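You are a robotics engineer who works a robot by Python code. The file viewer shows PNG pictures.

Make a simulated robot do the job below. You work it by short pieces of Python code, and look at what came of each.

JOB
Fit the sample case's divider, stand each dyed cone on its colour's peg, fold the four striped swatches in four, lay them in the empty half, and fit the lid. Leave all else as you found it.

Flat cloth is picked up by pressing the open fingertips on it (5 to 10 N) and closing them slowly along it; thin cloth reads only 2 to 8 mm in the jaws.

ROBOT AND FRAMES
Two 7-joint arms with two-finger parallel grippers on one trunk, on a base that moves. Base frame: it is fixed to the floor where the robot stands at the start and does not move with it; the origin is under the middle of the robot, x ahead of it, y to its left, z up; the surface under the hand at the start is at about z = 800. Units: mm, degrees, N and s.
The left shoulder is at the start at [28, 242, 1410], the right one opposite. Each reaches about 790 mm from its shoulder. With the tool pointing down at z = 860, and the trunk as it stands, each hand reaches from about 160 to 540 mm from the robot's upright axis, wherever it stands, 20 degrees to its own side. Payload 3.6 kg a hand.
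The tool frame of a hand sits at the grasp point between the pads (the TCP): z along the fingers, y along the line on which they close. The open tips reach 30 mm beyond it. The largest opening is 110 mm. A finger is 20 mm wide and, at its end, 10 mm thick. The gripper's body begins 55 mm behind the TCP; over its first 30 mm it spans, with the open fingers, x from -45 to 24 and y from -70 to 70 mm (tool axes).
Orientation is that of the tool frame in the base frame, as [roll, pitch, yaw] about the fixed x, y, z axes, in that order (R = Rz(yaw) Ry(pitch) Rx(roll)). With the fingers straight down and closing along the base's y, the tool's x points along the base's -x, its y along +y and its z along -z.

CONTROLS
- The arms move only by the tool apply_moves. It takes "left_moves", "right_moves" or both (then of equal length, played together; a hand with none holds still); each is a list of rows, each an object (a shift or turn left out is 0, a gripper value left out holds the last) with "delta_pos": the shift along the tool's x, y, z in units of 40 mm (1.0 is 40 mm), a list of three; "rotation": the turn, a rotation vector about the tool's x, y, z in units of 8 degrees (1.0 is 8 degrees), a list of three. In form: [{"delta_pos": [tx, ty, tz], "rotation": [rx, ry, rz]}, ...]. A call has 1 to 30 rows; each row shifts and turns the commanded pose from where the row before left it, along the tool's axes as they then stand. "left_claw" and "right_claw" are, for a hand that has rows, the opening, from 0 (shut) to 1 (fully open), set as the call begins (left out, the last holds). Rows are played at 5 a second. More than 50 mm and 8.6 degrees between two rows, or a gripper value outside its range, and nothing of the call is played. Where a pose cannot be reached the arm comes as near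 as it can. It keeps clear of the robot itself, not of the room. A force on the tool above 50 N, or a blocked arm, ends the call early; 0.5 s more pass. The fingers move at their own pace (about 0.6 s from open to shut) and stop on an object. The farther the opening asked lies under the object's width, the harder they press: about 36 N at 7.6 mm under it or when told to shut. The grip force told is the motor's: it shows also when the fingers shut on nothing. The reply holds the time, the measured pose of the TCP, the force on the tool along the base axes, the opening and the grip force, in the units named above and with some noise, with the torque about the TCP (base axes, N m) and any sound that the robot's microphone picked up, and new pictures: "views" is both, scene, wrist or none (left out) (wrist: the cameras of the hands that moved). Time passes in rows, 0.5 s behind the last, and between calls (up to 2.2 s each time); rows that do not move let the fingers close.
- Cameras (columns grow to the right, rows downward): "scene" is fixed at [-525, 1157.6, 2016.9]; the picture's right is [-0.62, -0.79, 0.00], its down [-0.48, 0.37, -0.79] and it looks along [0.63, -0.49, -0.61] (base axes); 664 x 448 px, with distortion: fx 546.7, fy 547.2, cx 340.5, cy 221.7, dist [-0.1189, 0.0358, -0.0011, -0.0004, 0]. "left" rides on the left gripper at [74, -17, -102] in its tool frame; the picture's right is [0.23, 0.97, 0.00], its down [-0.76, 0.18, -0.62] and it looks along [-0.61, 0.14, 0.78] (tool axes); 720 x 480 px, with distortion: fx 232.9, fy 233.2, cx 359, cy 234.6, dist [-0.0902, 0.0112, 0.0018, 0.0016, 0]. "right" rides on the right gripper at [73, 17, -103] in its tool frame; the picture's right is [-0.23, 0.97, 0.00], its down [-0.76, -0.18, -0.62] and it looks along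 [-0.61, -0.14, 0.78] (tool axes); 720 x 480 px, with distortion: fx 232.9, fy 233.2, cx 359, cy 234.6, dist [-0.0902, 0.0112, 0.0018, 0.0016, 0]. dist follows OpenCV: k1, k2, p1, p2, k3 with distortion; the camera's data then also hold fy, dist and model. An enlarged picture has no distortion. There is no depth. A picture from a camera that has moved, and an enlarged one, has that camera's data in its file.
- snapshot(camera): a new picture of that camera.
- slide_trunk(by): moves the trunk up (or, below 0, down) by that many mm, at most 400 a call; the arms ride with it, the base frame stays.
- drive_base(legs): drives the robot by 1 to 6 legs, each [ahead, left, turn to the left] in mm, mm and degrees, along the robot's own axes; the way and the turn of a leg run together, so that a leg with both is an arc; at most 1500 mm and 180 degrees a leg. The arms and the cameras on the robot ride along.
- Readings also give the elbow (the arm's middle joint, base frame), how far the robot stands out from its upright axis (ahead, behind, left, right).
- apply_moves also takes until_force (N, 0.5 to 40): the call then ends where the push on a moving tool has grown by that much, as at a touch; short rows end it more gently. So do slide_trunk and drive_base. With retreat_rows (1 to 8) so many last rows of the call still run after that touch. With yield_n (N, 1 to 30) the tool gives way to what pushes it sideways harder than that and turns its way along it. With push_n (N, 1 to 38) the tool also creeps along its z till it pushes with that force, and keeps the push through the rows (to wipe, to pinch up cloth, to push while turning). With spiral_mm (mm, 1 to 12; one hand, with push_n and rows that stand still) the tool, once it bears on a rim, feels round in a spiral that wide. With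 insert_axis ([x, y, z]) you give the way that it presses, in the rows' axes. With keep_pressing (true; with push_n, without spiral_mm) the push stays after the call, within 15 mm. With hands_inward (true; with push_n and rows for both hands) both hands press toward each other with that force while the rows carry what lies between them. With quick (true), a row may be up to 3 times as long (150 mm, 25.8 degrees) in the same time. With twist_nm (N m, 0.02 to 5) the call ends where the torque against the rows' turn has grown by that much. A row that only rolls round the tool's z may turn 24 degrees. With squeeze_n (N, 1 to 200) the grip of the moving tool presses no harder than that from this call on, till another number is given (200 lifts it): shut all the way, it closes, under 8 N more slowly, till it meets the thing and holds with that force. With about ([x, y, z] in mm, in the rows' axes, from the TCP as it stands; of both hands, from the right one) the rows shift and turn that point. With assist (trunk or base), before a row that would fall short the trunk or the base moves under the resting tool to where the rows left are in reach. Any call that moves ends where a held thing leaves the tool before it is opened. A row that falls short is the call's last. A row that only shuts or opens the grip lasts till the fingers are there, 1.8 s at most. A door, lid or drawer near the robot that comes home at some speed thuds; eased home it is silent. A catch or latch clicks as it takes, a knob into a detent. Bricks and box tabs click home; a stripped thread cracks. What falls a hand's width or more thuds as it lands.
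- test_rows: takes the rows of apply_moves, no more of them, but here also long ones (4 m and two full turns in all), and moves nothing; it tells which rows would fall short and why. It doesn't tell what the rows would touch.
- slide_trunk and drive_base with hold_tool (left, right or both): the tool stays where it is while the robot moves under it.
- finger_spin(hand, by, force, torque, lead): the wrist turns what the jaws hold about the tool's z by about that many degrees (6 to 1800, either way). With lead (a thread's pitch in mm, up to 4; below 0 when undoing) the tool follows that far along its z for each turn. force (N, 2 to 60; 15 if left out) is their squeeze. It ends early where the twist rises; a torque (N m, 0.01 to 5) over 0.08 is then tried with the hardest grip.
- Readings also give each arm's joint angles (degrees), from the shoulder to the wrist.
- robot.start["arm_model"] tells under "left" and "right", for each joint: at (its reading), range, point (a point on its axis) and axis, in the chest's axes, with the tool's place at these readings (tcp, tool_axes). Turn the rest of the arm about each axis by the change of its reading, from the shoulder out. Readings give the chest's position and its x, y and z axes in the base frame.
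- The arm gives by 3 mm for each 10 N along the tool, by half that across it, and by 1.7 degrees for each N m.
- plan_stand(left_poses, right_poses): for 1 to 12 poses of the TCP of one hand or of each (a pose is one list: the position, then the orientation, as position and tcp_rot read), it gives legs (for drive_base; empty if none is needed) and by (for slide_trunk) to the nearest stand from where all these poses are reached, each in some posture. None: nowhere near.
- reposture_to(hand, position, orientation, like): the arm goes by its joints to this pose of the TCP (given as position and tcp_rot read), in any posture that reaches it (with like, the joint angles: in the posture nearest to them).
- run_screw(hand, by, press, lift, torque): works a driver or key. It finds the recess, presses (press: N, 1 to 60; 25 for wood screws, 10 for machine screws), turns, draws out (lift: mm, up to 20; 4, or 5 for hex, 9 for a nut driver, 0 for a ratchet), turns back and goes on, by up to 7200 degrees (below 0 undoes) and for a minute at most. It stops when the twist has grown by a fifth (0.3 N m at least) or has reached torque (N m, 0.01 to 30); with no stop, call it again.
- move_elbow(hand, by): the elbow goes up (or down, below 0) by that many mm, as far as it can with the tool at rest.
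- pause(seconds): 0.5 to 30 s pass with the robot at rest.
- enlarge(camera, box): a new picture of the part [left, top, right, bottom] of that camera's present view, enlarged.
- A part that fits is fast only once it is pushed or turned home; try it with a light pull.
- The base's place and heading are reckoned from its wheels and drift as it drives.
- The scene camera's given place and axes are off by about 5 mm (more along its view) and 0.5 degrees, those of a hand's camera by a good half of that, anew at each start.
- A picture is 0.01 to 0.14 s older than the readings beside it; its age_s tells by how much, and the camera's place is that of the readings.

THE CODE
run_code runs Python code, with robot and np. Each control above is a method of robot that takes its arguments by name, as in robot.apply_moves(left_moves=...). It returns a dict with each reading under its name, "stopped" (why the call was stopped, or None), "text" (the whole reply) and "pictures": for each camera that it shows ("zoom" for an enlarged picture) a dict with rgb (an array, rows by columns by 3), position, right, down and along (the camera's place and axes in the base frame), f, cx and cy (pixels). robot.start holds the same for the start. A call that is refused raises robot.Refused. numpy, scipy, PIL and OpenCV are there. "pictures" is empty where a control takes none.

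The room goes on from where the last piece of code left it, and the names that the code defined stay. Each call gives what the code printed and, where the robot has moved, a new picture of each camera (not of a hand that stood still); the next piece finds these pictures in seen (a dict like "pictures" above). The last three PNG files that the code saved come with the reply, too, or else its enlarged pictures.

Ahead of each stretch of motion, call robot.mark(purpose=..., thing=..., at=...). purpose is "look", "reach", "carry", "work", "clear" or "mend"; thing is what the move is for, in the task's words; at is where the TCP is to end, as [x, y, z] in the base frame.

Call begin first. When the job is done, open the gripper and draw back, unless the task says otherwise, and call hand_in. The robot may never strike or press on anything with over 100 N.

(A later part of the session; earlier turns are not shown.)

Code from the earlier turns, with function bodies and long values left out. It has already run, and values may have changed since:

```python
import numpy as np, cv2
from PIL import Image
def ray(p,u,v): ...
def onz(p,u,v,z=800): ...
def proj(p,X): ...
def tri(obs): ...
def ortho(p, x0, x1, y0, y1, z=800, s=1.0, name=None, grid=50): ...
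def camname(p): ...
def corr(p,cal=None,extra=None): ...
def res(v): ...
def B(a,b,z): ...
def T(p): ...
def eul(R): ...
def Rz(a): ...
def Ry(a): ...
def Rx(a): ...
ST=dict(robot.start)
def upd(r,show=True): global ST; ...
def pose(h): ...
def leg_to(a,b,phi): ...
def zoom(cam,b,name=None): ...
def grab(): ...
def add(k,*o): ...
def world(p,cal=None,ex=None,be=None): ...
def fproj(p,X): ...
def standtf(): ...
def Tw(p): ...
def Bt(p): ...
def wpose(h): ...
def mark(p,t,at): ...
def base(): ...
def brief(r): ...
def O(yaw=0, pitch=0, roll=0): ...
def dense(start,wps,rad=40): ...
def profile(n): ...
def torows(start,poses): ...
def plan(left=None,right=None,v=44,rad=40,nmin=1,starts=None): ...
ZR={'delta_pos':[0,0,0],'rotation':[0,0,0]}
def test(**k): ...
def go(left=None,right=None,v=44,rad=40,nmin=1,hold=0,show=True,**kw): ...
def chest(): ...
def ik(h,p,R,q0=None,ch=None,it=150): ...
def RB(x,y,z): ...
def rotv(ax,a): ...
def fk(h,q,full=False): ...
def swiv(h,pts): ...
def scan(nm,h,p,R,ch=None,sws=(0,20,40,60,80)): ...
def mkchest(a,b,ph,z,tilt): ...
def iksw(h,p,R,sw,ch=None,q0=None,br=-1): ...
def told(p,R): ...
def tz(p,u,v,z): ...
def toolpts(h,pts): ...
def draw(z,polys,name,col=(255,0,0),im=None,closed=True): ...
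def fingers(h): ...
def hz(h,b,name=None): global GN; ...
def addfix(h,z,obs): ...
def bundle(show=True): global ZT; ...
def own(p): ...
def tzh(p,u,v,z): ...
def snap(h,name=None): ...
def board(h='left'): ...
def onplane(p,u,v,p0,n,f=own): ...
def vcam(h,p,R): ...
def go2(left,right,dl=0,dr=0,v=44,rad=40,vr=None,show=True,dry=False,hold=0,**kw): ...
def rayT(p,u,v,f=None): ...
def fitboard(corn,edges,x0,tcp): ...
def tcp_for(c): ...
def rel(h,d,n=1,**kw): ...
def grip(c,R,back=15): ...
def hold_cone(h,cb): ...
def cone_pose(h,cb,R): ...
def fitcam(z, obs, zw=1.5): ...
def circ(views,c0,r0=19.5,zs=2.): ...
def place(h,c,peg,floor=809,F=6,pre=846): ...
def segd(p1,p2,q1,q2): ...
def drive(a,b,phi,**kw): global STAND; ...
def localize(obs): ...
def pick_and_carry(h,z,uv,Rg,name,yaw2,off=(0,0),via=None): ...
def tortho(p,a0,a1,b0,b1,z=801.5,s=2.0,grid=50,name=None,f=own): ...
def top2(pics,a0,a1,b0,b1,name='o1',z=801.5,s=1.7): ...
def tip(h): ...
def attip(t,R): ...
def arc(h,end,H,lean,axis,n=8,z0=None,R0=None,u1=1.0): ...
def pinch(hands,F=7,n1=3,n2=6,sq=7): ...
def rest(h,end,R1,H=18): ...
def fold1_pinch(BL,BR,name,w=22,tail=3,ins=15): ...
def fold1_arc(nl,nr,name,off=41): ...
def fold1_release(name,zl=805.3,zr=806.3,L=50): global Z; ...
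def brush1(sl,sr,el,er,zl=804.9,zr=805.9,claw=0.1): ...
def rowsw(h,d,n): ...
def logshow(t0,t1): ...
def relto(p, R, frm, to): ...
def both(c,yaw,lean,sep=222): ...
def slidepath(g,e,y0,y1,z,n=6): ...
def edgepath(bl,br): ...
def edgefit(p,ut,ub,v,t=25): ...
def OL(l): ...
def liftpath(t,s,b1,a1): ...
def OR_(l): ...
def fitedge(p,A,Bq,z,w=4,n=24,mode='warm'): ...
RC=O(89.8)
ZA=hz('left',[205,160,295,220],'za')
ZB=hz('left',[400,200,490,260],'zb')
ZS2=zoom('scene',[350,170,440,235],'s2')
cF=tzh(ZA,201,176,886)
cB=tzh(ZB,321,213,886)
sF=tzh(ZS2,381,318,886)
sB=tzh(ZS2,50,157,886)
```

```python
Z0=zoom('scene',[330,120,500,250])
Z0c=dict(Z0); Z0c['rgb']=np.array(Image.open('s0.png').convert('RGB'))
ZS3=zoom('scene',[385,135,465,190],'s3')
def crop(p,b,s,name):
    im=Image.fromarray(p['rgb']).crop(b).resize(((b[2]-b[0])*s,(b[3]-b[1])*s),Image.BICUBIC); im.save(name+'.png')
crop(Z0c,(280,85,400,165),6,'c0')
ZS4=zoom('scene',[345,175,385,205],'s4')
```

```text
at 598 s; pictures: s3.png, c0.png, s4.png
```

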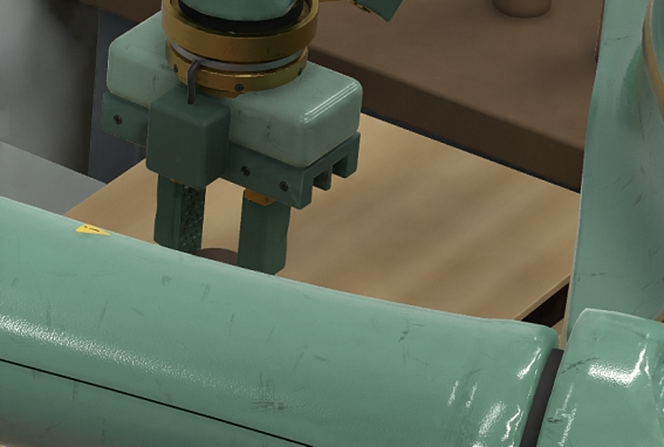

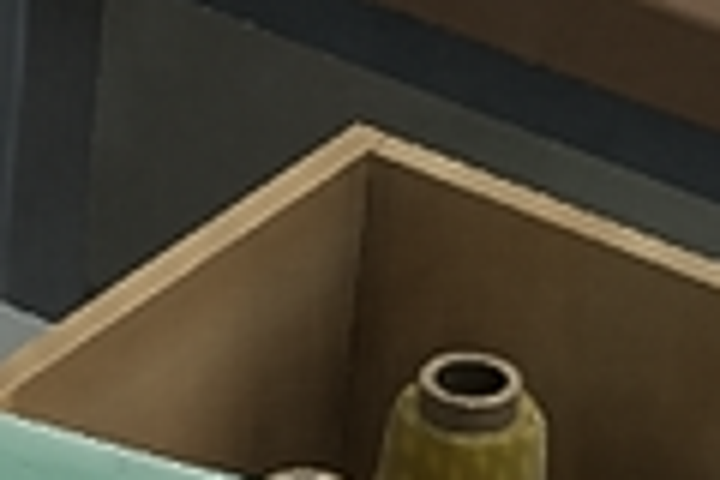

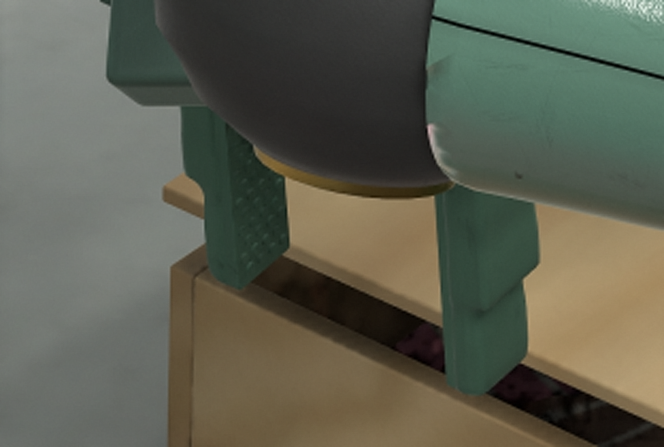

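```python
ZS5=zoom('scene',[385,200,425,230],'s5')
cBR=tzh(Z0c,280+359/6-0.5,85+121/6-0.5,886); cR2=tzh(Z0c,280+719/6-0.5,85+262/6-0.5,886); cB2=tzh(Z0c,280+50/6-0.5,85+322/6-0.5,886)
cBL=tzh(ZS4,171,265,886)
print('case BR',cBR,'right edge',cR2,'back edge',cB2,'BL',cBL)
print('case right edge',fitedge(Z0c,(345,107),(465,153),886,w=1.5,mode='gray'))
for z in (908,910,912):
    print(z,'BL',tzh(ZS4,163,187,z),'back',fitedge(ZS3,(68,213),(145,160),z,w=4),'right',fitedge(ZS3,(365,116),(578,192),z,w=4,mode='gray'),'front',tzh(ZS3,515,317,z),tzh(ZS3,571,273,z))
```

```text
case BR [ 774.7 -481.6  886. ] right edge [ 688.3 -481.6  886. ] back edge [ 775.7 -375.1  886. ] BL [772.6 -60.7 886. ]
case right edge (array([ 680.8, -481. ]), 0.17, 0.09)
908 BL [775.9 -60.9 908. ] back (array([ 781.9, -342.1]), 91.22, 0.03) right (array([ 661.6, -486.9]), 1.29, 0.03) front [ 563.1 -369.1  908. ] [ 563.9 -420.7  908. ]
910 BL [774.  -58.6 910. ] back (array([ 780. , -339.2]), 91.22, 0.03) right (array([ 659.9, -483.8]), 1.29, 0.03) front [ 561.6 -366.2  910. ] [ 562.4 -417.7  910. ]
912 BL [772.1 -56.2 912. ] back (array([ 778.1, -336.4]), 91.22, 0.03) right (array([ 658.3, -480.7]), 1.29, 0.03) front [ 560.1 -363.3  912. ] [ 560.8 -414.7  912. ]
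at 598 s; pictures: s5.png
```

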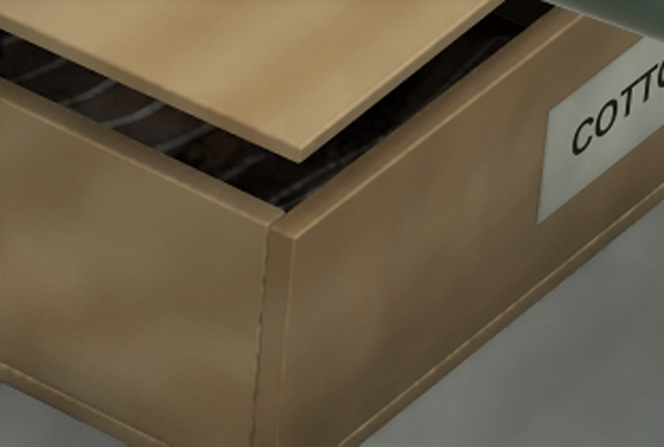

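```python
p,R=wpose('right'); t0=tip('right')
Rn=Rz(-1.0)@R
r=go(right=[attip(t0+np.array([-4,0.2,-8]),Rn)],v=5,hold=2)
print(tip('right'))
ZA=hz('left',[205,160,295,220],'za'); ZB=hz('left',[400,200,490,260],'zb'); ZS3=zoom('scene',[385,135,465,190],'s3'); ZS5=zoom('scene',[385,200,425,230]); ZS4=zoom('scene',[345,175,385,205])
```

```text
t 598.9 stopped: None
  left [670.5  -5.5 974.5] ypr [-89.5  -7.7  -0.2] F [ 0.3 -2.2 -0.1] M [24. -3. -2.] w 60.2 g 0.0 q [99, -8, -106, 76, 125, -81, -13] el [ 485.  230. 1236.]
  right [ 666.6 -268.2  938.3] ypr [89.3  0.1  0. ] F [-0.2  0.3 -5.6] M [-3. -2.  0.] w 31.2 g 36.0 q [38, 87, -54, 137, 98, -91, 17] el [ 586. -536. 1205.]
  # right joints allow a turn about the tool's z of: [150.0, -190.0]
[ 666.6 -268.3  908.3]
at 599 s; pictures: scene, right, za.png, zb.png, s3.png
```

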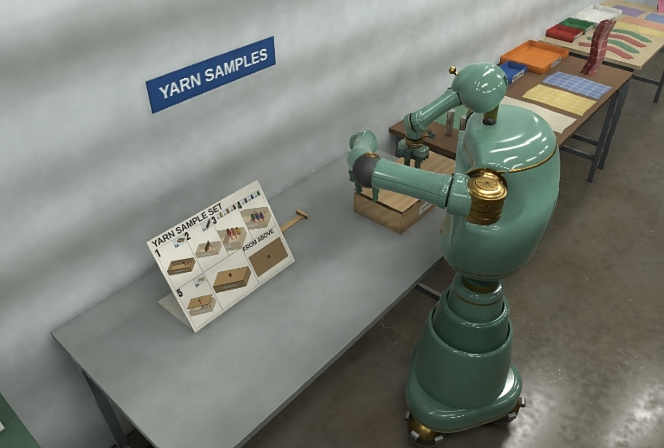

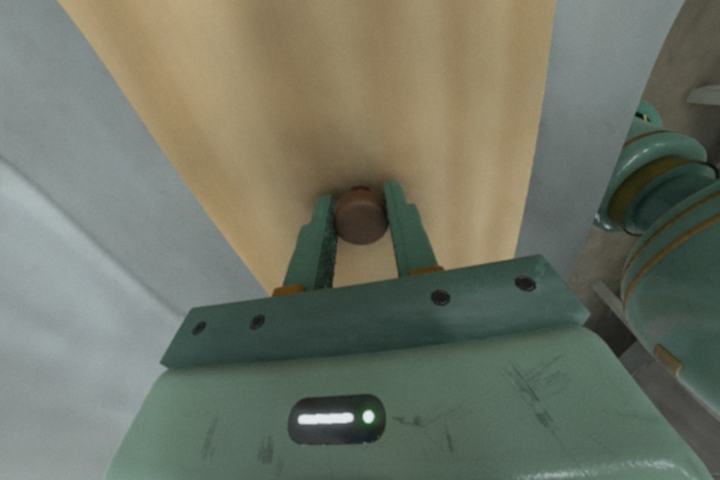

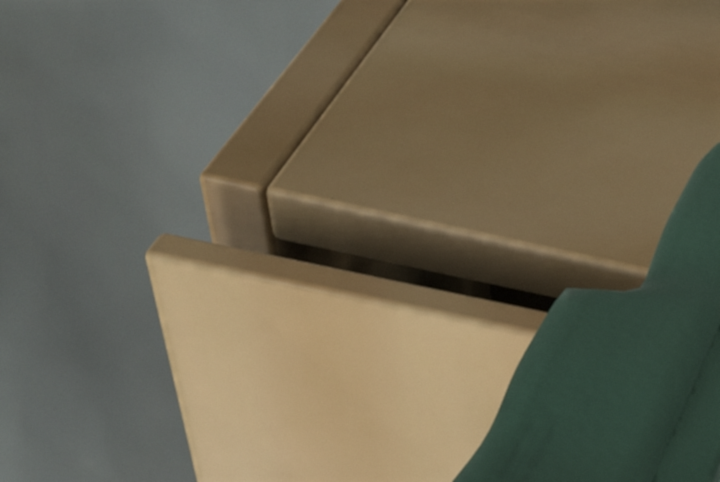

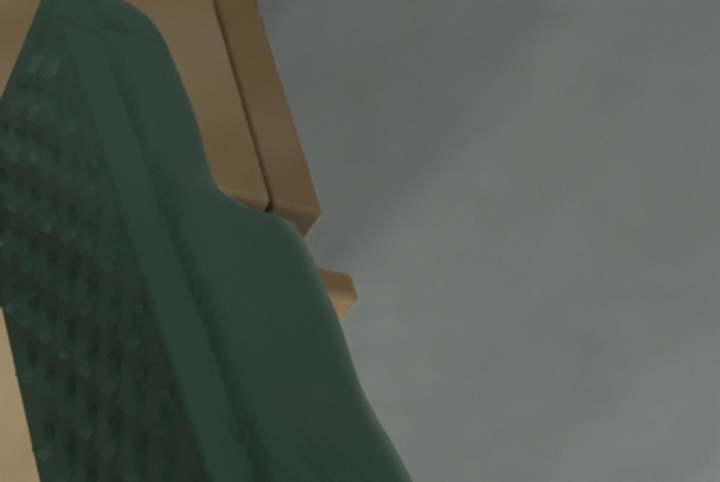

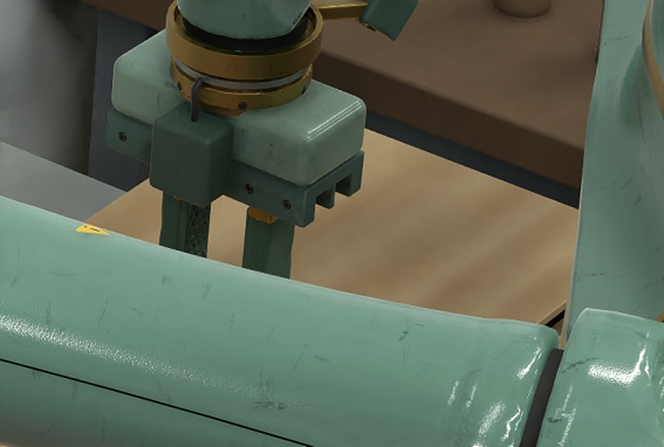

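```python
cF=tzh(ZA,201,176,886); cB=tzh(ZB,321,213,886)
for z in (901,902,903):
    a=tzh(ZA,145,256,z); b=tzh(ZB,358,297,z); print('lid top',z,a-cF,b-cB)
for z in (902,903,904):
    print(z,'back',fitedge(ZS3,(84,220),(148,177),z,w=4),'right',fitedge(ZS3,(368,130),(576,207),z,w=4,mode='gray'))
Image.fromarray(ZS5['rgb']).save('s5.png'); Image.fromarray(ZS4['rgb']).save('s4.png')
```

```text
lid top 901 [-0.3 -1.5 15. ] [ 2.  -0.4 15. ]
lid top 902 [ 0.2 -0.7 16. ] [ 1.2  0.5 16. ]
lid top 903 [ 0.8  0.2 17. ] [ 0.5  1.3 17. ]
902 back (array([ 775.6, -343.1]), 90.27, 0.03) right (array([ 658.5, -483.4]), 0.51, 0.04)
903 back (array([ 774.6, -341.7]), 90.27, 0.03) right (array([ 657.7, -481.9]), 0.51, 0.04)
904 back (array([ 773.7, -340.2]), 90.27, 0.03) right (array([ 656.8, -480.3]), 0.51, 0.04)
at 599 s; pictures: s5.png, s4.png
```

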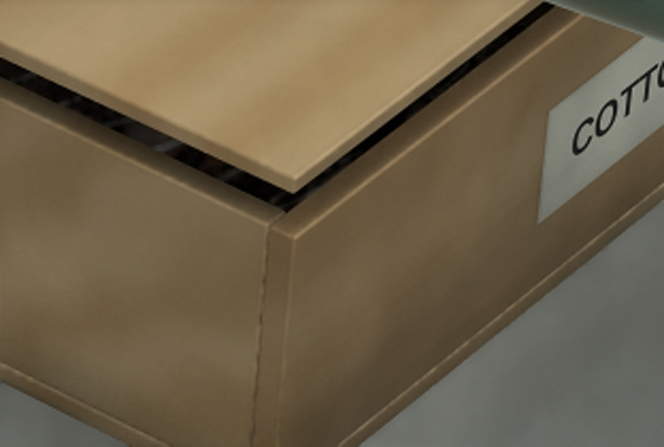

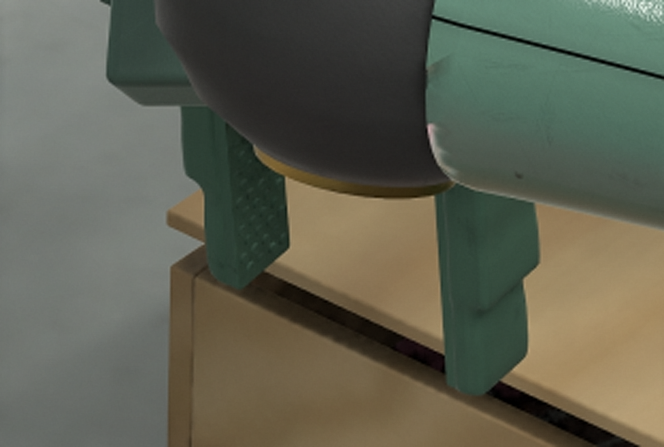

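```python
t0=tip('right')
r=rel('right',(-0.4,0,-15),n=6,until_force=10)
print(r['text'][:200]); print(tip('right'), tip('right')-t0)
ZA=hz('left',[205,160,295,220],'za'); ZS5=zoom('scene',[385,200,425,230],'s5'); ZS3=zoom('scene',[385,135,465,190],'s3')
```

```text
t 600.7 stopped: stopped in row 6 (right hand): the force on the tool changed by as much as was asked; the commanded pose now lies on the row's line, as far along as the tool got
  left [670.3  -5.5 974.6] ypr [-89.5  -7.7  -0.2] F [ 0.1 -2.5  0.1] M [29. -5. -2.] w 60.2 g 0.1 q [99, -8, -106, 76, 125, -81, -13] el [ 485.  230. 1236.]
  right [ 665.8 -268.5  930. ] ypr [89.2  0.1 -0.3] F [ 0.6 -0.6 -4.2] M [ 5. 12.  2.] w 31.2 g 36.0 q [36, 86, -55, 136, 96, -90, 17] el [ 587. -535. 1202.]
  # right joints allow a turn about the tool's z of: [150.0, -190.0]
  # stopped in row 6 (right hand): the force on the tool changed by as much as was asked; the commanded pose now lies on the row's line, as far along as the tool got
time: 600.7
left_position: [651.6, 152.4, 974.6]
left_tcp_rot: [-179.8, 7.7, 103.6]
left_ft_force: [0.7, -2.4, 0.1]
left_ft_torque: [0.29, 0.02, -0.02]
left_gripper_width: 60.2
left_gripper_force: 0.1
[ 665.9 -268.5  900. ] [-0.7 -0.2 -8.3]
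at 601 s; pictures: scene, right, za.png, s5.png, s3.png
```

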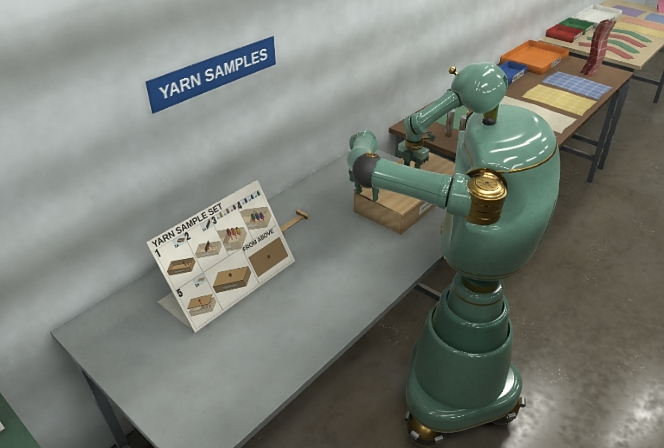

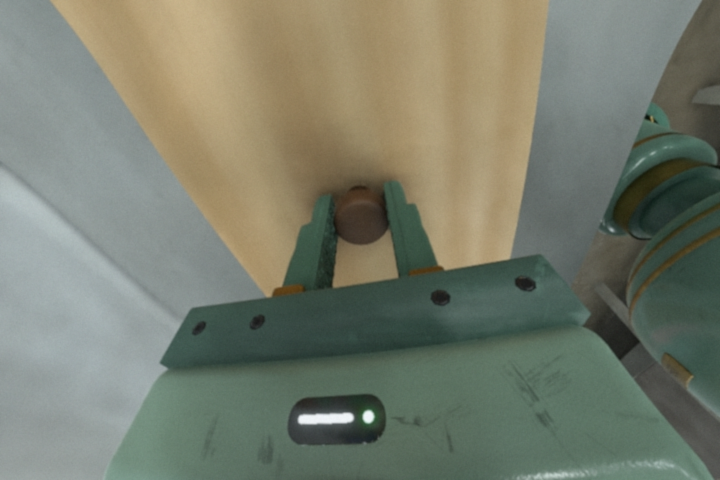

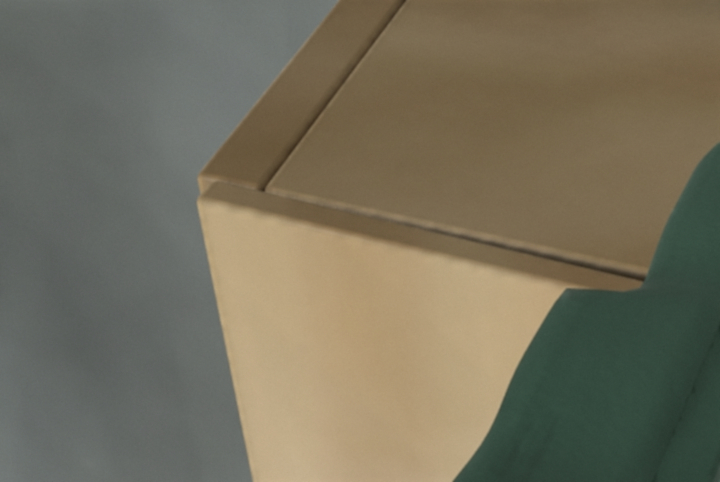

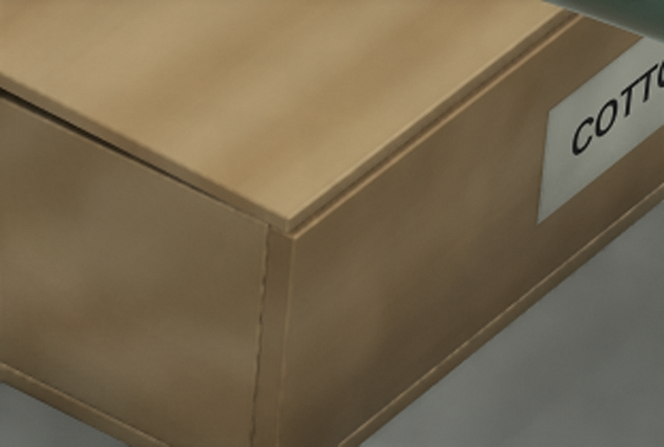

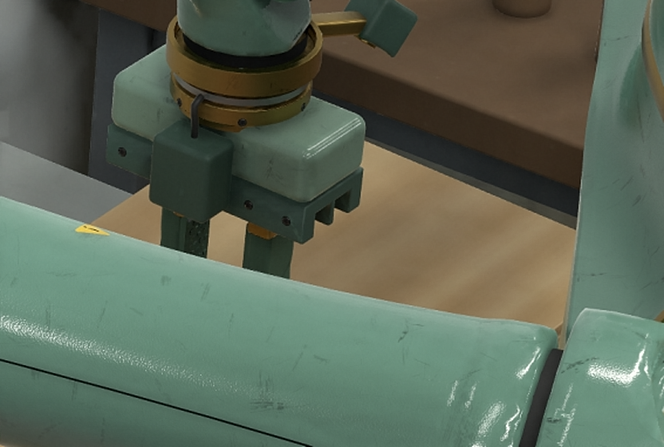

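```python
ZB=hz('left',[400,200,490,260],'zb'); ZS4=zoom('scene',[345,175,385,205],'s4'); ZF4=hz('right',[40,0,620,300],'zf4')
for z in (894,897,900):
    print(z,'back',fitedge(ZS3,(93,223),(148,185),z,w=4),'right',fitedge(ZS3,(368,141),(574,228),z,w=4,mode='gray'))
print(fitedge(ZF4,(14,5),(296,358),815+81,w=8))
print(fitedge(ZF4,(632,5),(560,322),815+81,w=8))
```

```text
894 back (array([ 779.4, -352.3]), 90.27, 0.03) right (array([ 656.9, -481.3]), -2.68, 0.03)
897 back (array([ 776.5, -348. ]), 90.27, 0.03) right (array([ 654.4, -476.7]), -2.68, 0.03)
900 back (array([ 773.7, -343.8]), 90.27, 0.03) right (array([ 651.8, -472.1]), -2.68, 0.03)
(array([ 781.1, -335.3]), 89.95, 0.04)
(array([ 564. , -294.2]), 90.66, 0.04)
at 601 s; pictures: zb.png, s4.png, zf4.png
```

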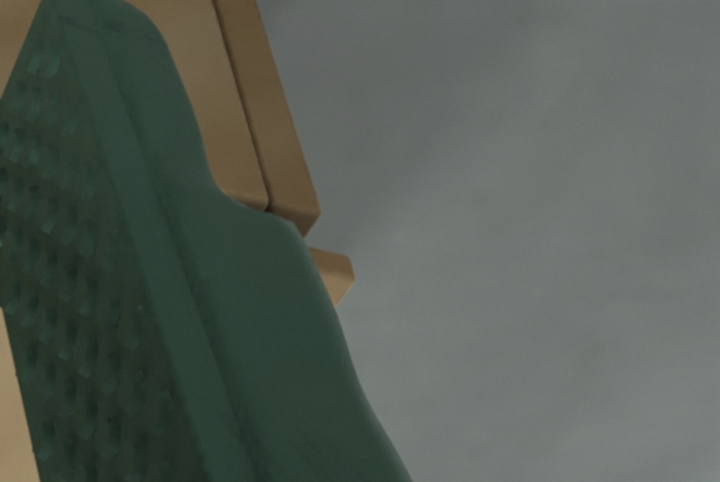

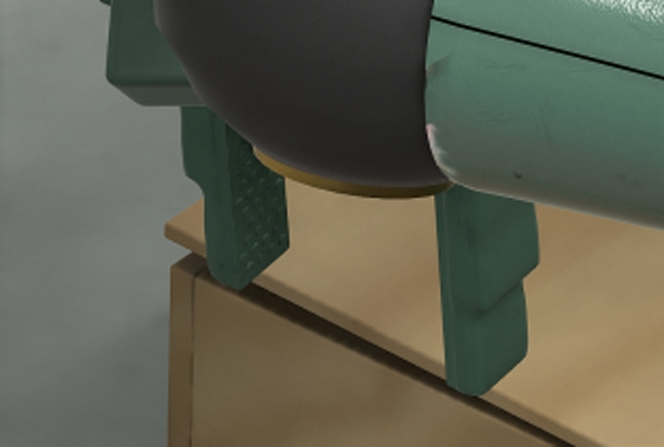

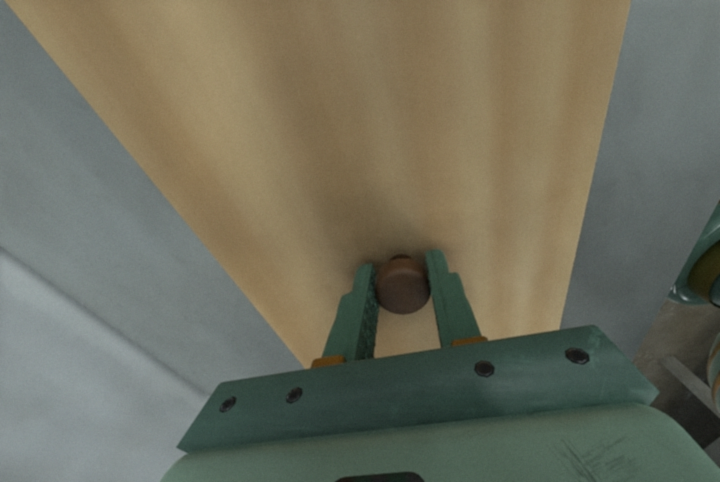

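```python
cF2=tzh(ZA,199,176,886); cB2=tzh(ZB,321,213,886); print(cF2-cF,cB2-cB)
for z in (890,890.5,891,892):
    print('FL',z,tzh(ZA,197,202,z)-cF2, tzh(ZS5,290,220,z)-tzh(ZS5,293,238,886))
for z in (898,899,900):
    print('BL',z,tzh(ZB,355,278,z)-cB2, tzh(ZS4,165,224,z)-tzh(ZS4,171,265,886))
```

```text
[-0.5 -0.1  0. ] [-0.1 -0.1  0. ]
FL 890 [ 1.3 -0.8  4. ] [ 1.8 -0.8  4. ]
FL 890.5 [ 1.6 -0.4  4.5] [ 1.4 -0.2  4.5]
FL 891 [ 1.8 -0.   5. ] [1.1 0.3 5. ]
FL 892 [2.4 0.8 6. ] [0.3 1.5 6. ]
BL 898 [ 2.   0.1 12. ] [ 1.7  0.6 12. ]
BL 899 [ 1.3  1.  13. ] [ 0.7  1.8 13. ]
BL 900 [ 0.5  1.8 14. ] [-0.2  3.  14. ]
at 601 s; pictures: none, as the robot has not moved
```

```python
t0=tip('right')
mark('work','lid',wpose('right')[0]+np.array([-2,0,-5]))
rows=rowsw('right',(-2.0,0,-0.4),2)+rowsw('right',(0,0,-6),4)
r=upd(robot.apply_moves(right_moves=rows,until_force=12))
print(tip('right'), tip('right')-t0)
ZA=hz('left',[205,160,295,220],'za'); ZS4=zoom('scene',[345,175,385,205],'s4'); ZS3=zoom('scene',[385,135,465,190],'s3')
```

```text
t 602.1 stopped: None
  left [670.3  -5.1 974.6] ypr [-89.5  -7.7  -0.2] F [ 0.4 -2.3 -0.1] M [26. -2. -1.] w 60.2 g 0.1 q [99, -8, -106, 76, 125, -81, -13] el [ 485.  230. 1236.]
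  right [ 664.4 -267.8  926.5] ypr [89.2  0.1  0. ] F [ 3.1 -1.1  5.4] M [-7. 24. -1.] w 31.2 g 35.6 q [36, 86, -55, 136, 95, -90, 17] el [ 587. -534. 1201.]
  # right joints allow a turn about the tool's z of: [150.0, -190.0]
[ 664.4 -267.9  896.5] [-1.6  0.6 -3.5]
at 602 s; pictures: scene, right, za.png, s4.png, s3.png
```

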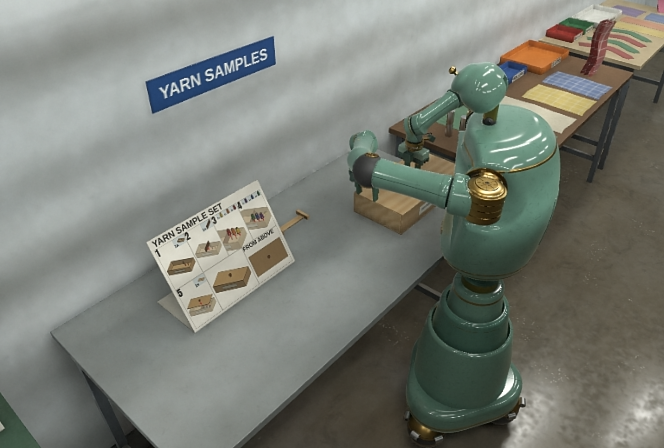

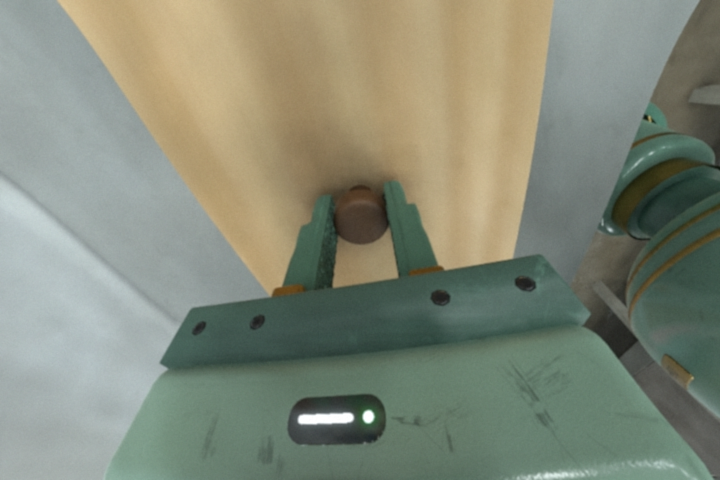

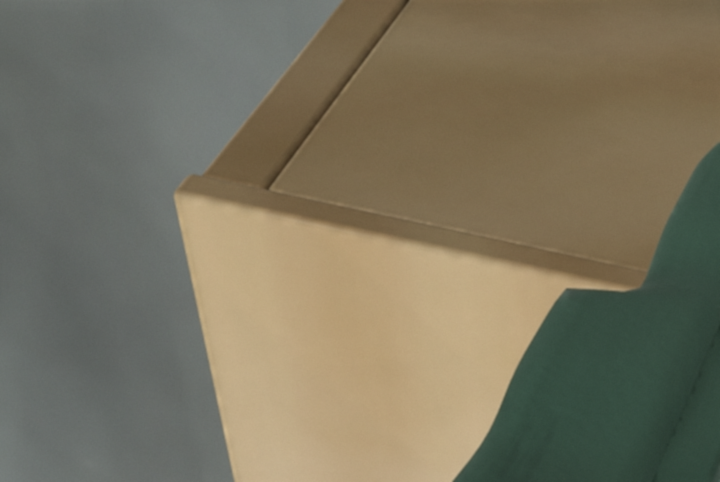

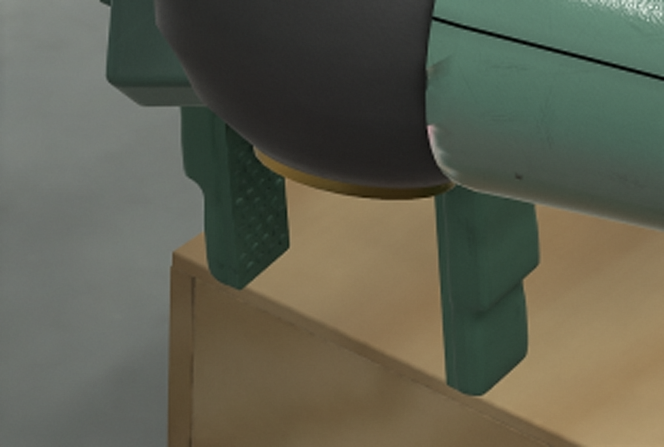

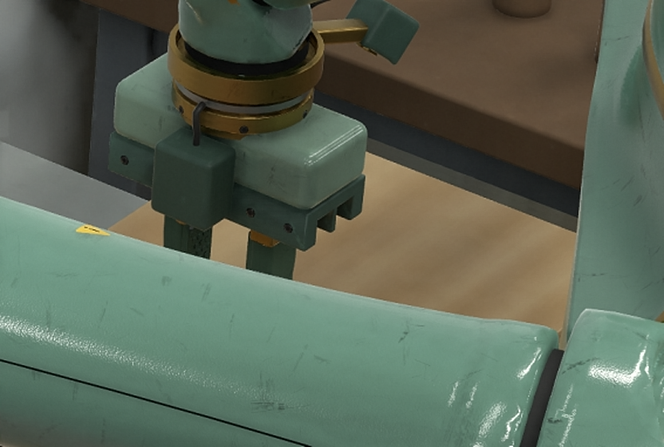

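```python
for z in (890,890.5,891,892):
    print(z,'back',fitedge(ZS3,(108,227),(148,201),z,w=4),'right',fitedge(ZS3,(369,152),(574,229),z,w=4,mode='gray'), 'FL',tzh(ZA,174,195,z)-cF,'BL',tzh(ZS4,173,251,z)-tzh(ZS4,171,265,886))
ZS5=zoom('scene',[385,200,425,230],'s5'); ZL4=hz('left',[210,125,460,290],'zl4')
```

```text
890 back (array([ 773.5, -351.7]), 90.08, 0.03) right (array([ 656.5, -481.8]), 0.23, 0.04) FL [-1.7 -0.2  4. ] BL [-0.1 -0.6  4. ]
890.5 back (array([ 773. , -350.9]), 90.08, 0.03) right (array([ 656.1, -481.1]), 0.23, 0.04) FL [-1.5  0.2  4.5] BL [-0.6  0.   4.5]
891 back (array([ 772.5, -350.2]), 90.08, 0.03) right (array([ 655.7, -480.3]), 0.23, 0.04) FL [-1.2  0.6  5. ] BL [-1.   0.6  5. ]
892 back (array([ 771.6, -348.8]), 90.08, 0.03) right (array([ 654.8, -478.8]), 0.23, 0.04) FL [-0.6  1.5  6. ] BL [-2.   1.7  6. ]
at 602 s; pictures: s5.png, zl4.png
```

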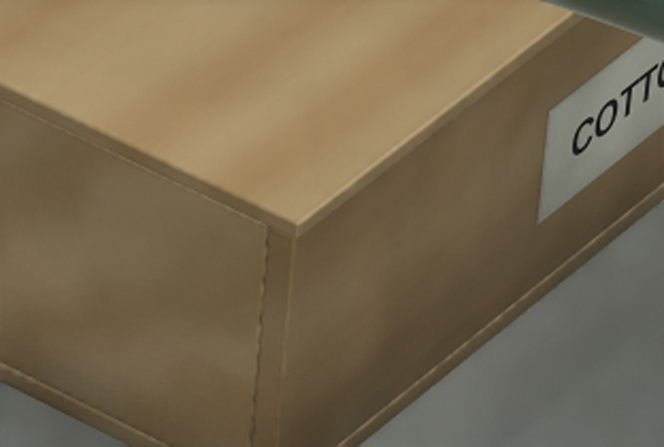

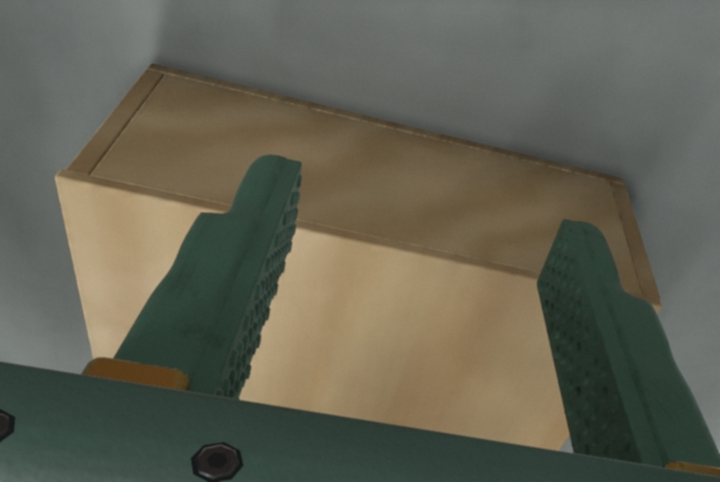

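```python
t0=tip('right')
mark('work','lid',wpose('right')[0]+np.array([1,0,0]))
rows=rowsw('right',(1.2,0,-0.5),1)+rowsw('right',(0,0,-6),4)+[ZR]*2
r=upd(robot.apply_moves(right_moves=rows,until_force=25))
print(r['text']); print(tip('right'), tip('right')-t0)
```

```text
t 603.7 stopped: None
  left [668.9  -5.4 974.8] ypr [-89.5  -7.7  -0.1] F [ 0.2 -2.2  0. ] M [24. -4. -2.] w 60.2 g 0.1 q [99, -8, -106, 76, 125, -81, -13] el [ 485.  230. 1236.]
  right [ 664.3 -267.8  926.4] ypr [89.2  0.1 -0.5] F [-1.  -3.  20.7] M [-4.  5. -6.] w 31.2 g 35.9 q [36, 86, -55, 136, 95, -90, 17] el [ 587. -534. 1200.]
  # right joints allow a turn about the tool's z of: [150.0, -180.0]
time: 603.7
left_position: [650.2, 152.1, 974.8]
left_tcp_rot: [-179.9, 7.7, 103.6]
left_ft_force: [0.7, -2.1, 0.0]
left_mean force: [0.76, -2.19, -0.01]
left_ft_torque: [0.24, 0.01, -0.02]
left_gripper_width: 60.2
left_gripper_force: 0.1
left_joint angles: [98.8, -7.9, -106.1, 76.0, 124.6, -81.1, -13.3]
left_elbow: [417.8, 340.0, 1236.0]
right_position: [705.1, -104.5, 926.4]
right_tcp_rot: [-179.5, -0.1, -77.7]
right_ft_force: [-0.3, -3.1, 20.7]
right_mean force: [-0.35, -3.05, 20.75]
right_ft_torque: [-0.05, 0.04, -0.06]
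right_gripper_width: 31.2
right_gripper_force: 35.9
right_joint angles: [35.8, 86.2, -55.1, 136.2, 94.7, -89.6, 17.0]
right_elbow: [690.2, -381.0, 1199.8]
right joints allow a turn about the tool's z of: [150.0, -180.0]
trunk travel left (down, up): [-346.0, 417.0]
robot x, y, heading: [254.7, -27.7, 40.9]
stands out: [480.0, 320.0, 300.0, 620.0]
chest position: [284.5, -2.8, 1232.8]
chest axes: [[0.7491, 0.6534, -0.1087], [-0.6574, 0.7536, -0.0005], [0.0815, 0.0718, 0.9941]]
[ 664.5 -267.9  896.4] [ 0.2  0.  -0.1]
at 604 s; pictures: scene
```

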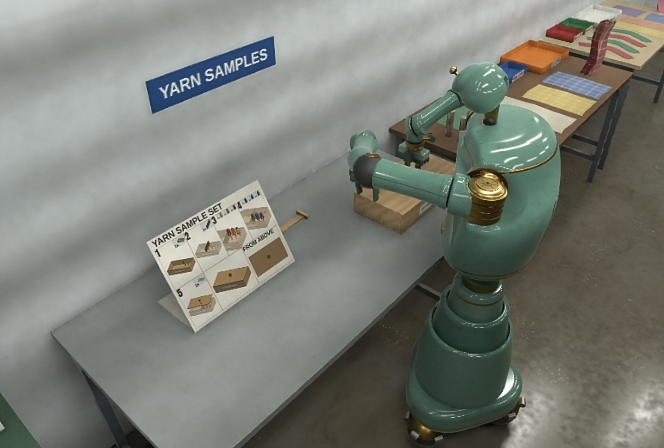

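```python
t0=tip('right')
rows=rowsw('right',(0,0,-5),2)+[ZR]*2
r=upd(robot.apply_moves(right_moves=rows))
print(tip('right')-t0, [l for l in r['text'].split('\n') if 'sound' in l or 'click' in l or 'heard' in l])
fz=ST['right_ft_force'][2]
up=(fz+5.5)*0.40+1.5
rows=rowsw('right',(0,0,up),4)+[ZR]*2
r=upd(robot.apply_moves(right_moves=rows))
print(up, tip('right')-t0)
ZS5=zoom('scene',[385,200,425,230],'s5'); ZA=hz('left',[205,160,295,220],'za')
```

```text
t 604.6 stopped: None
  left [668.7  -5.2 975.1] ypr [-89.5  -7.7  -0.1] F [ 0.3 -2.4  0. ] M [26. -4. -1.] w 60.2 g 0.1 q [99, -8, -106, 76, 125, -81, -13] el [ 485.  230. 1236.]
  right [ 664.2 -267.4  922.2] ypr [89.2  0.  -0.6] F [-1.8 -2.8 23.8] M [ 0.  0. -3.] w 31.2 g 35.9 q [35, 86, -55, 136, 94, -89, 17] el [ 588. -534. 1198.]
  # right joints allow a turn about the tool's z of: [150.0, -180.0]
[-0.1  0.5 -4.2] []
t 605.9 stopped: None
  left [670.4  -5.5 975.1] ypr [-89.5  -7.7  -0.2] F [ 0.4 -2.3  0.1] M [26. -2. -2.] w 60.2 g 0.0 q [99, -8, -106, 76, 125, -81, -13] el [ 485.  230. 1236.]
  right [ 664.5 -268.4  925.3] ypr [89.2  0.1 -0.3] F [ 0.1  0.4 -5.4] M [-6. -1. -2.] w 31.2 g 35.4 q [36, 86, -55, 136, 95, -90, 17] el [ 587. -535. 1200.]
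  # right joints allow a turn about the tool's z of: [150.0, -190.0]
13.22 [ 0.2 -0.6 -1.1]
at 606 s; pictures: scene, s5.png, za.png
```

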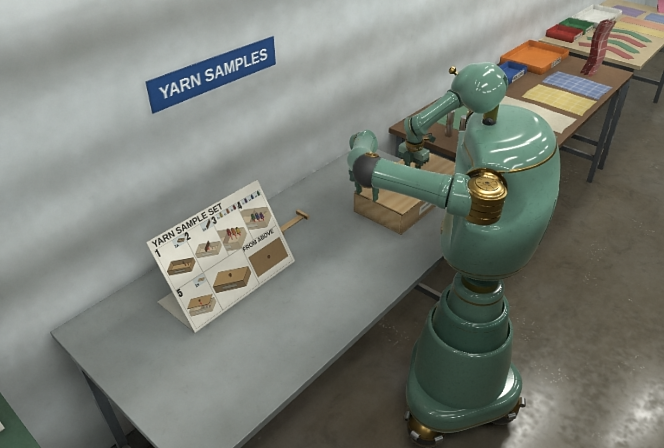

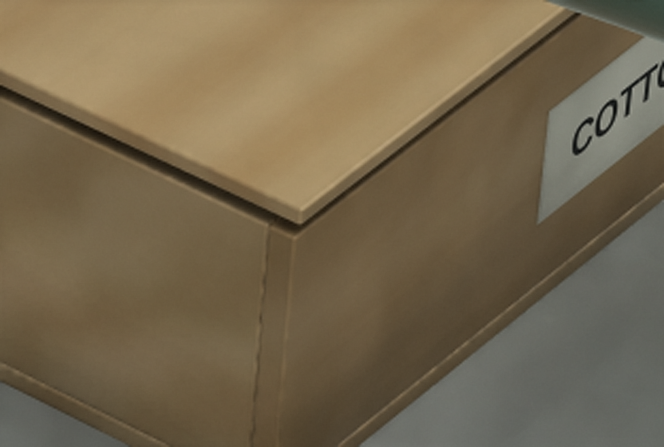

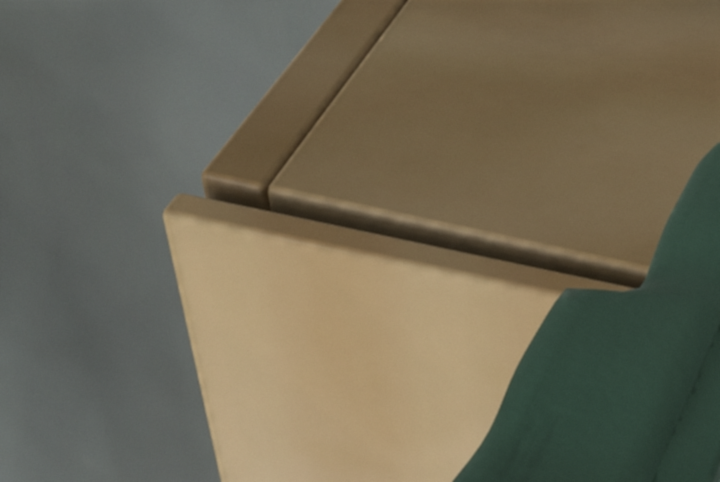

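```python
t0=tip('right')
mark('work','lid',wpose('right')[0]+np.array([1.3,0.4,-3.2]))
rows=rowsw('right',(1.3,0.4,-0.8),1)+rowsw('right',(0,0,-12),5)+[ZR]*2
r=upd(robot.apply_moves(right_moves=rows,until_force=30))
print(tip('right')-t0)
ZS5=zoom('scene',[385,200,425,230],'s5'); ZA=hz('left',[205,160,295,220],'za'); ZS3=zoom('scene',[385,135,465,190],'s3')
for z in (890.5,):
    print(z,'back',fitedge(ZS3,(108,227),(148,201),z,w=4),'right',fitedge(ZS3,(369,152),(574,229),z,w=4,mode='gray'))
```

```text
t 607.7 stopped: None
  left [669.2  -5.3 974.7] ypr [-89.5  -7.7  -0.1] F [ 0.4 -2.4 -0.1] M [26. -2. -2.] w 60.2 g 0.0 q [99, -8, -106, 76, 125, -81, -13] el [ 485.  230. 1236.]
  right [ 665.8 -267.6  922.2] ypr [89.2  0.1 -0.8] F [ 0.4 -3.4 22.3] M [-2. -3. -3.] w 31.2 g 36.4 q [35, 86, -55, 136, 94, -89, 17] el [ 588. -534. 1198.]
  # right joints allow a turn about the tool's z of: [150.0, -180.0]
[ 1.6  0.7 -3.1]
890.5 back (array([ 775. , -352.3]), 90.13, 0.02) right (array([ 656.2, -481.5]), 0.21, 0.04)
at 608 s; pictures: scene, right, s5.png, za.png, s3.png
```

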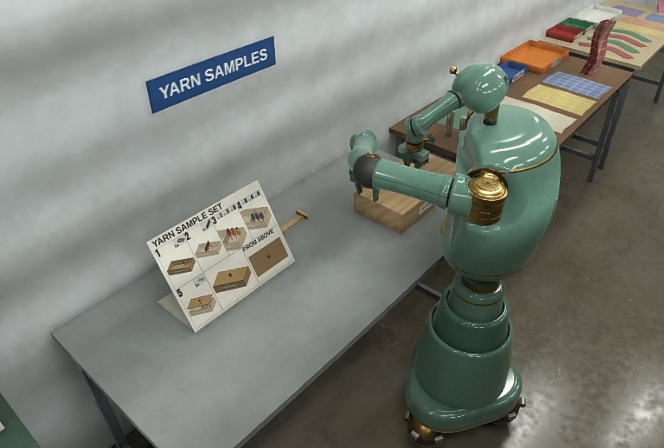

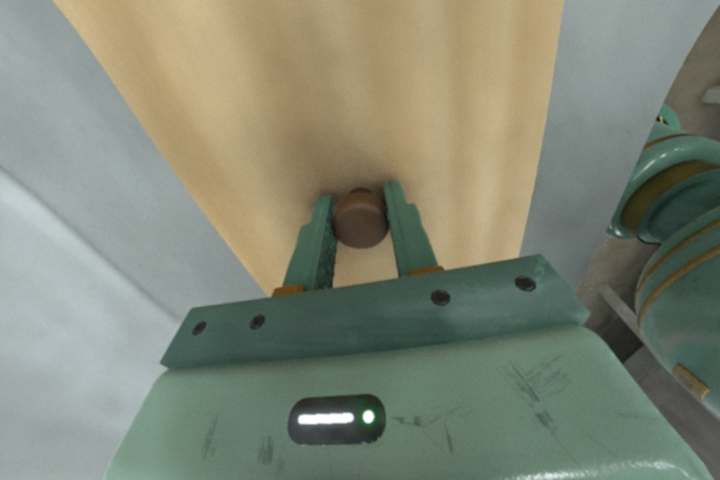

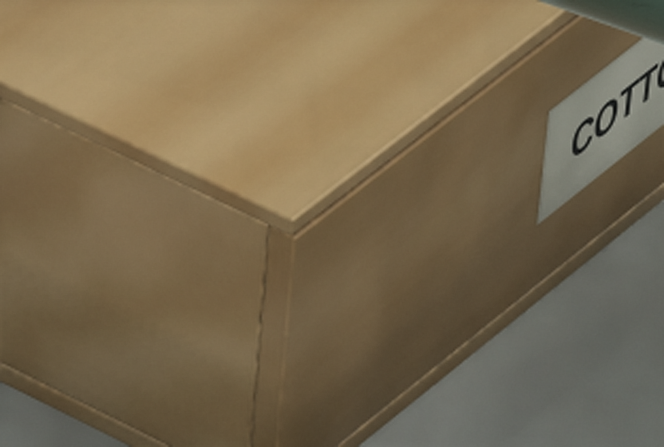

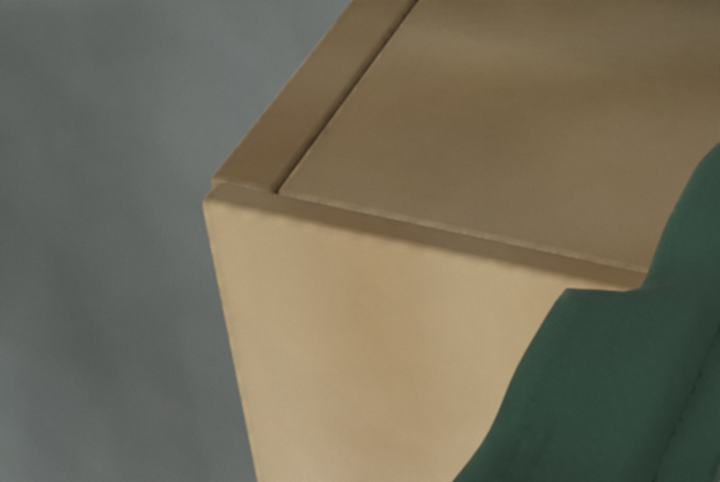

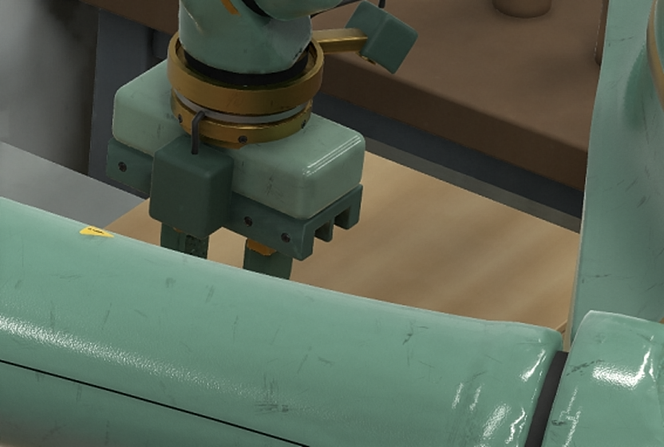

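```python
WR=[attip((666,-268,960),O(89.2)),attip((690,-330,1050),O(89.2))]
WL=[attip((610,170,1030),O(-80,8))]
print(go2(WL,WR,dl=0,dr=2,v=30,vr=25,rad=30,dry=True))
mark('clear','lid',WR[-1][0])
r=upd(robot.apply_moves(right_moves=rowsw('right',(0,0,7.5),2)))
print(tip('right'))
```

```text
12 every row is in reach
True
t 608.3 stopped: None
  left [669.9  -5.8 974.7] ypr [-89.5  -7.7  -0.2] F [ 0.4 -2.3 -0.2] M [24. -3. -3.] w 60.2 g 0.0 q [99, -8, -106, 76, 125, -81, -13] el [ 485.  230. 1236.]
  right [ 666.  -267.6  922.2] ypr [89.2  0.1 -0.8] F [-2.1 -3.2  2.4] M [  0. -22.  -2.] w 31.2 g 36.0 q [35, 86, -55, 136, 94, -89, 17] el [ 588. -533. 1197.]
  # right joints allow a turn about the tool's z of: [150.0, -180.0]
[ 666.4 -267.6  892.2]
at 608 s; pictures: scene
```

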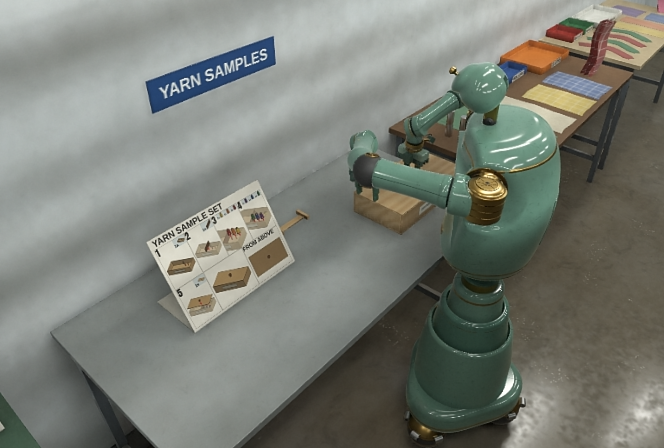

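```python
r=go2(WL,WR,dl=0,dr=3,v=30,vr=25,rad=30,right_claw=1.0,left_claw=1.0)
print(tip('left'),tip('right'))
ZS=zoom('scene',[340,135,470,240],'s1')
```

```text
t 611.8 stopped: None
  left [ 609.4  174.4 1059.3] ypr [-80.1  -7.9  -0. ] F [ 0.3 -2.2 -0.1] M [23. -3. -1.] w 110.0 g 0.1 q [112, 26, -106, 102, 132, -86, -12] el [ 383.  379. 1300.]
  right [ 691.9 -330.6 1077.2] ypr [89.2  0.   0.6] F [-0.   0.3 -0.1] M [-4.  1.  0.] w 110.0 g 0.1 q [48, 108, -42, 134, 132, -99, 0] el [ 522. -562. 1300.]
  # left joints allow a turn about the tool's z of: [200.0, -220.0]
  # right joints allow a turn about the tool's z of: [210.0, -180.0]
[ 610.1  170.3 1029.6] [ 691.6 -330.6 1047.2]
at 612 s; pictures: scene, right, left, s1.png
```

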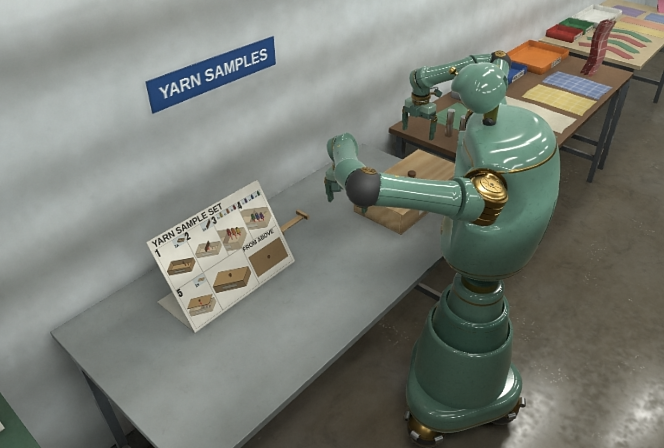

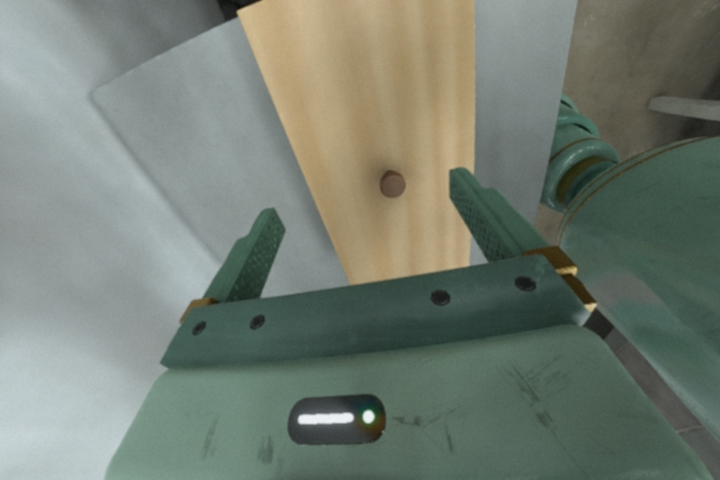

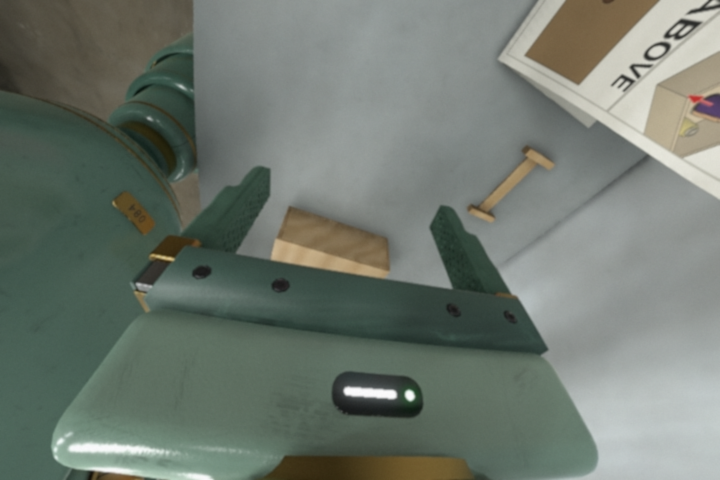

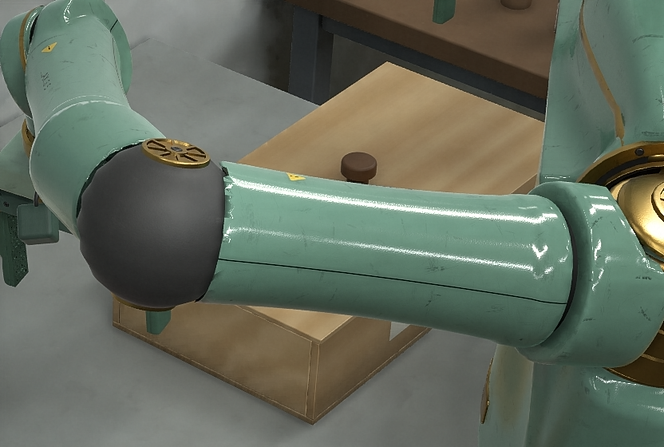

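```python
print('lid BR',tzh(ZS,388,61,890.5),'case BR',cBR)
ZL5=hz('left',[255,190,405,290],'zl5')
a=robot.start['pictures']['scene']['rgb']; b=snap('scene')['rgb']
Image.fromarray(np.concatenate([a,b],1)).save('cmp.png')
zoom('scene',[135,170,315,340],'card');
```

```text
lid BR [ 772.6 -481.9  890.5] case BR [ 774.7 -481.6  886. ]
at 612 s; pictures: zl5.png, cmp.png, card.png
```

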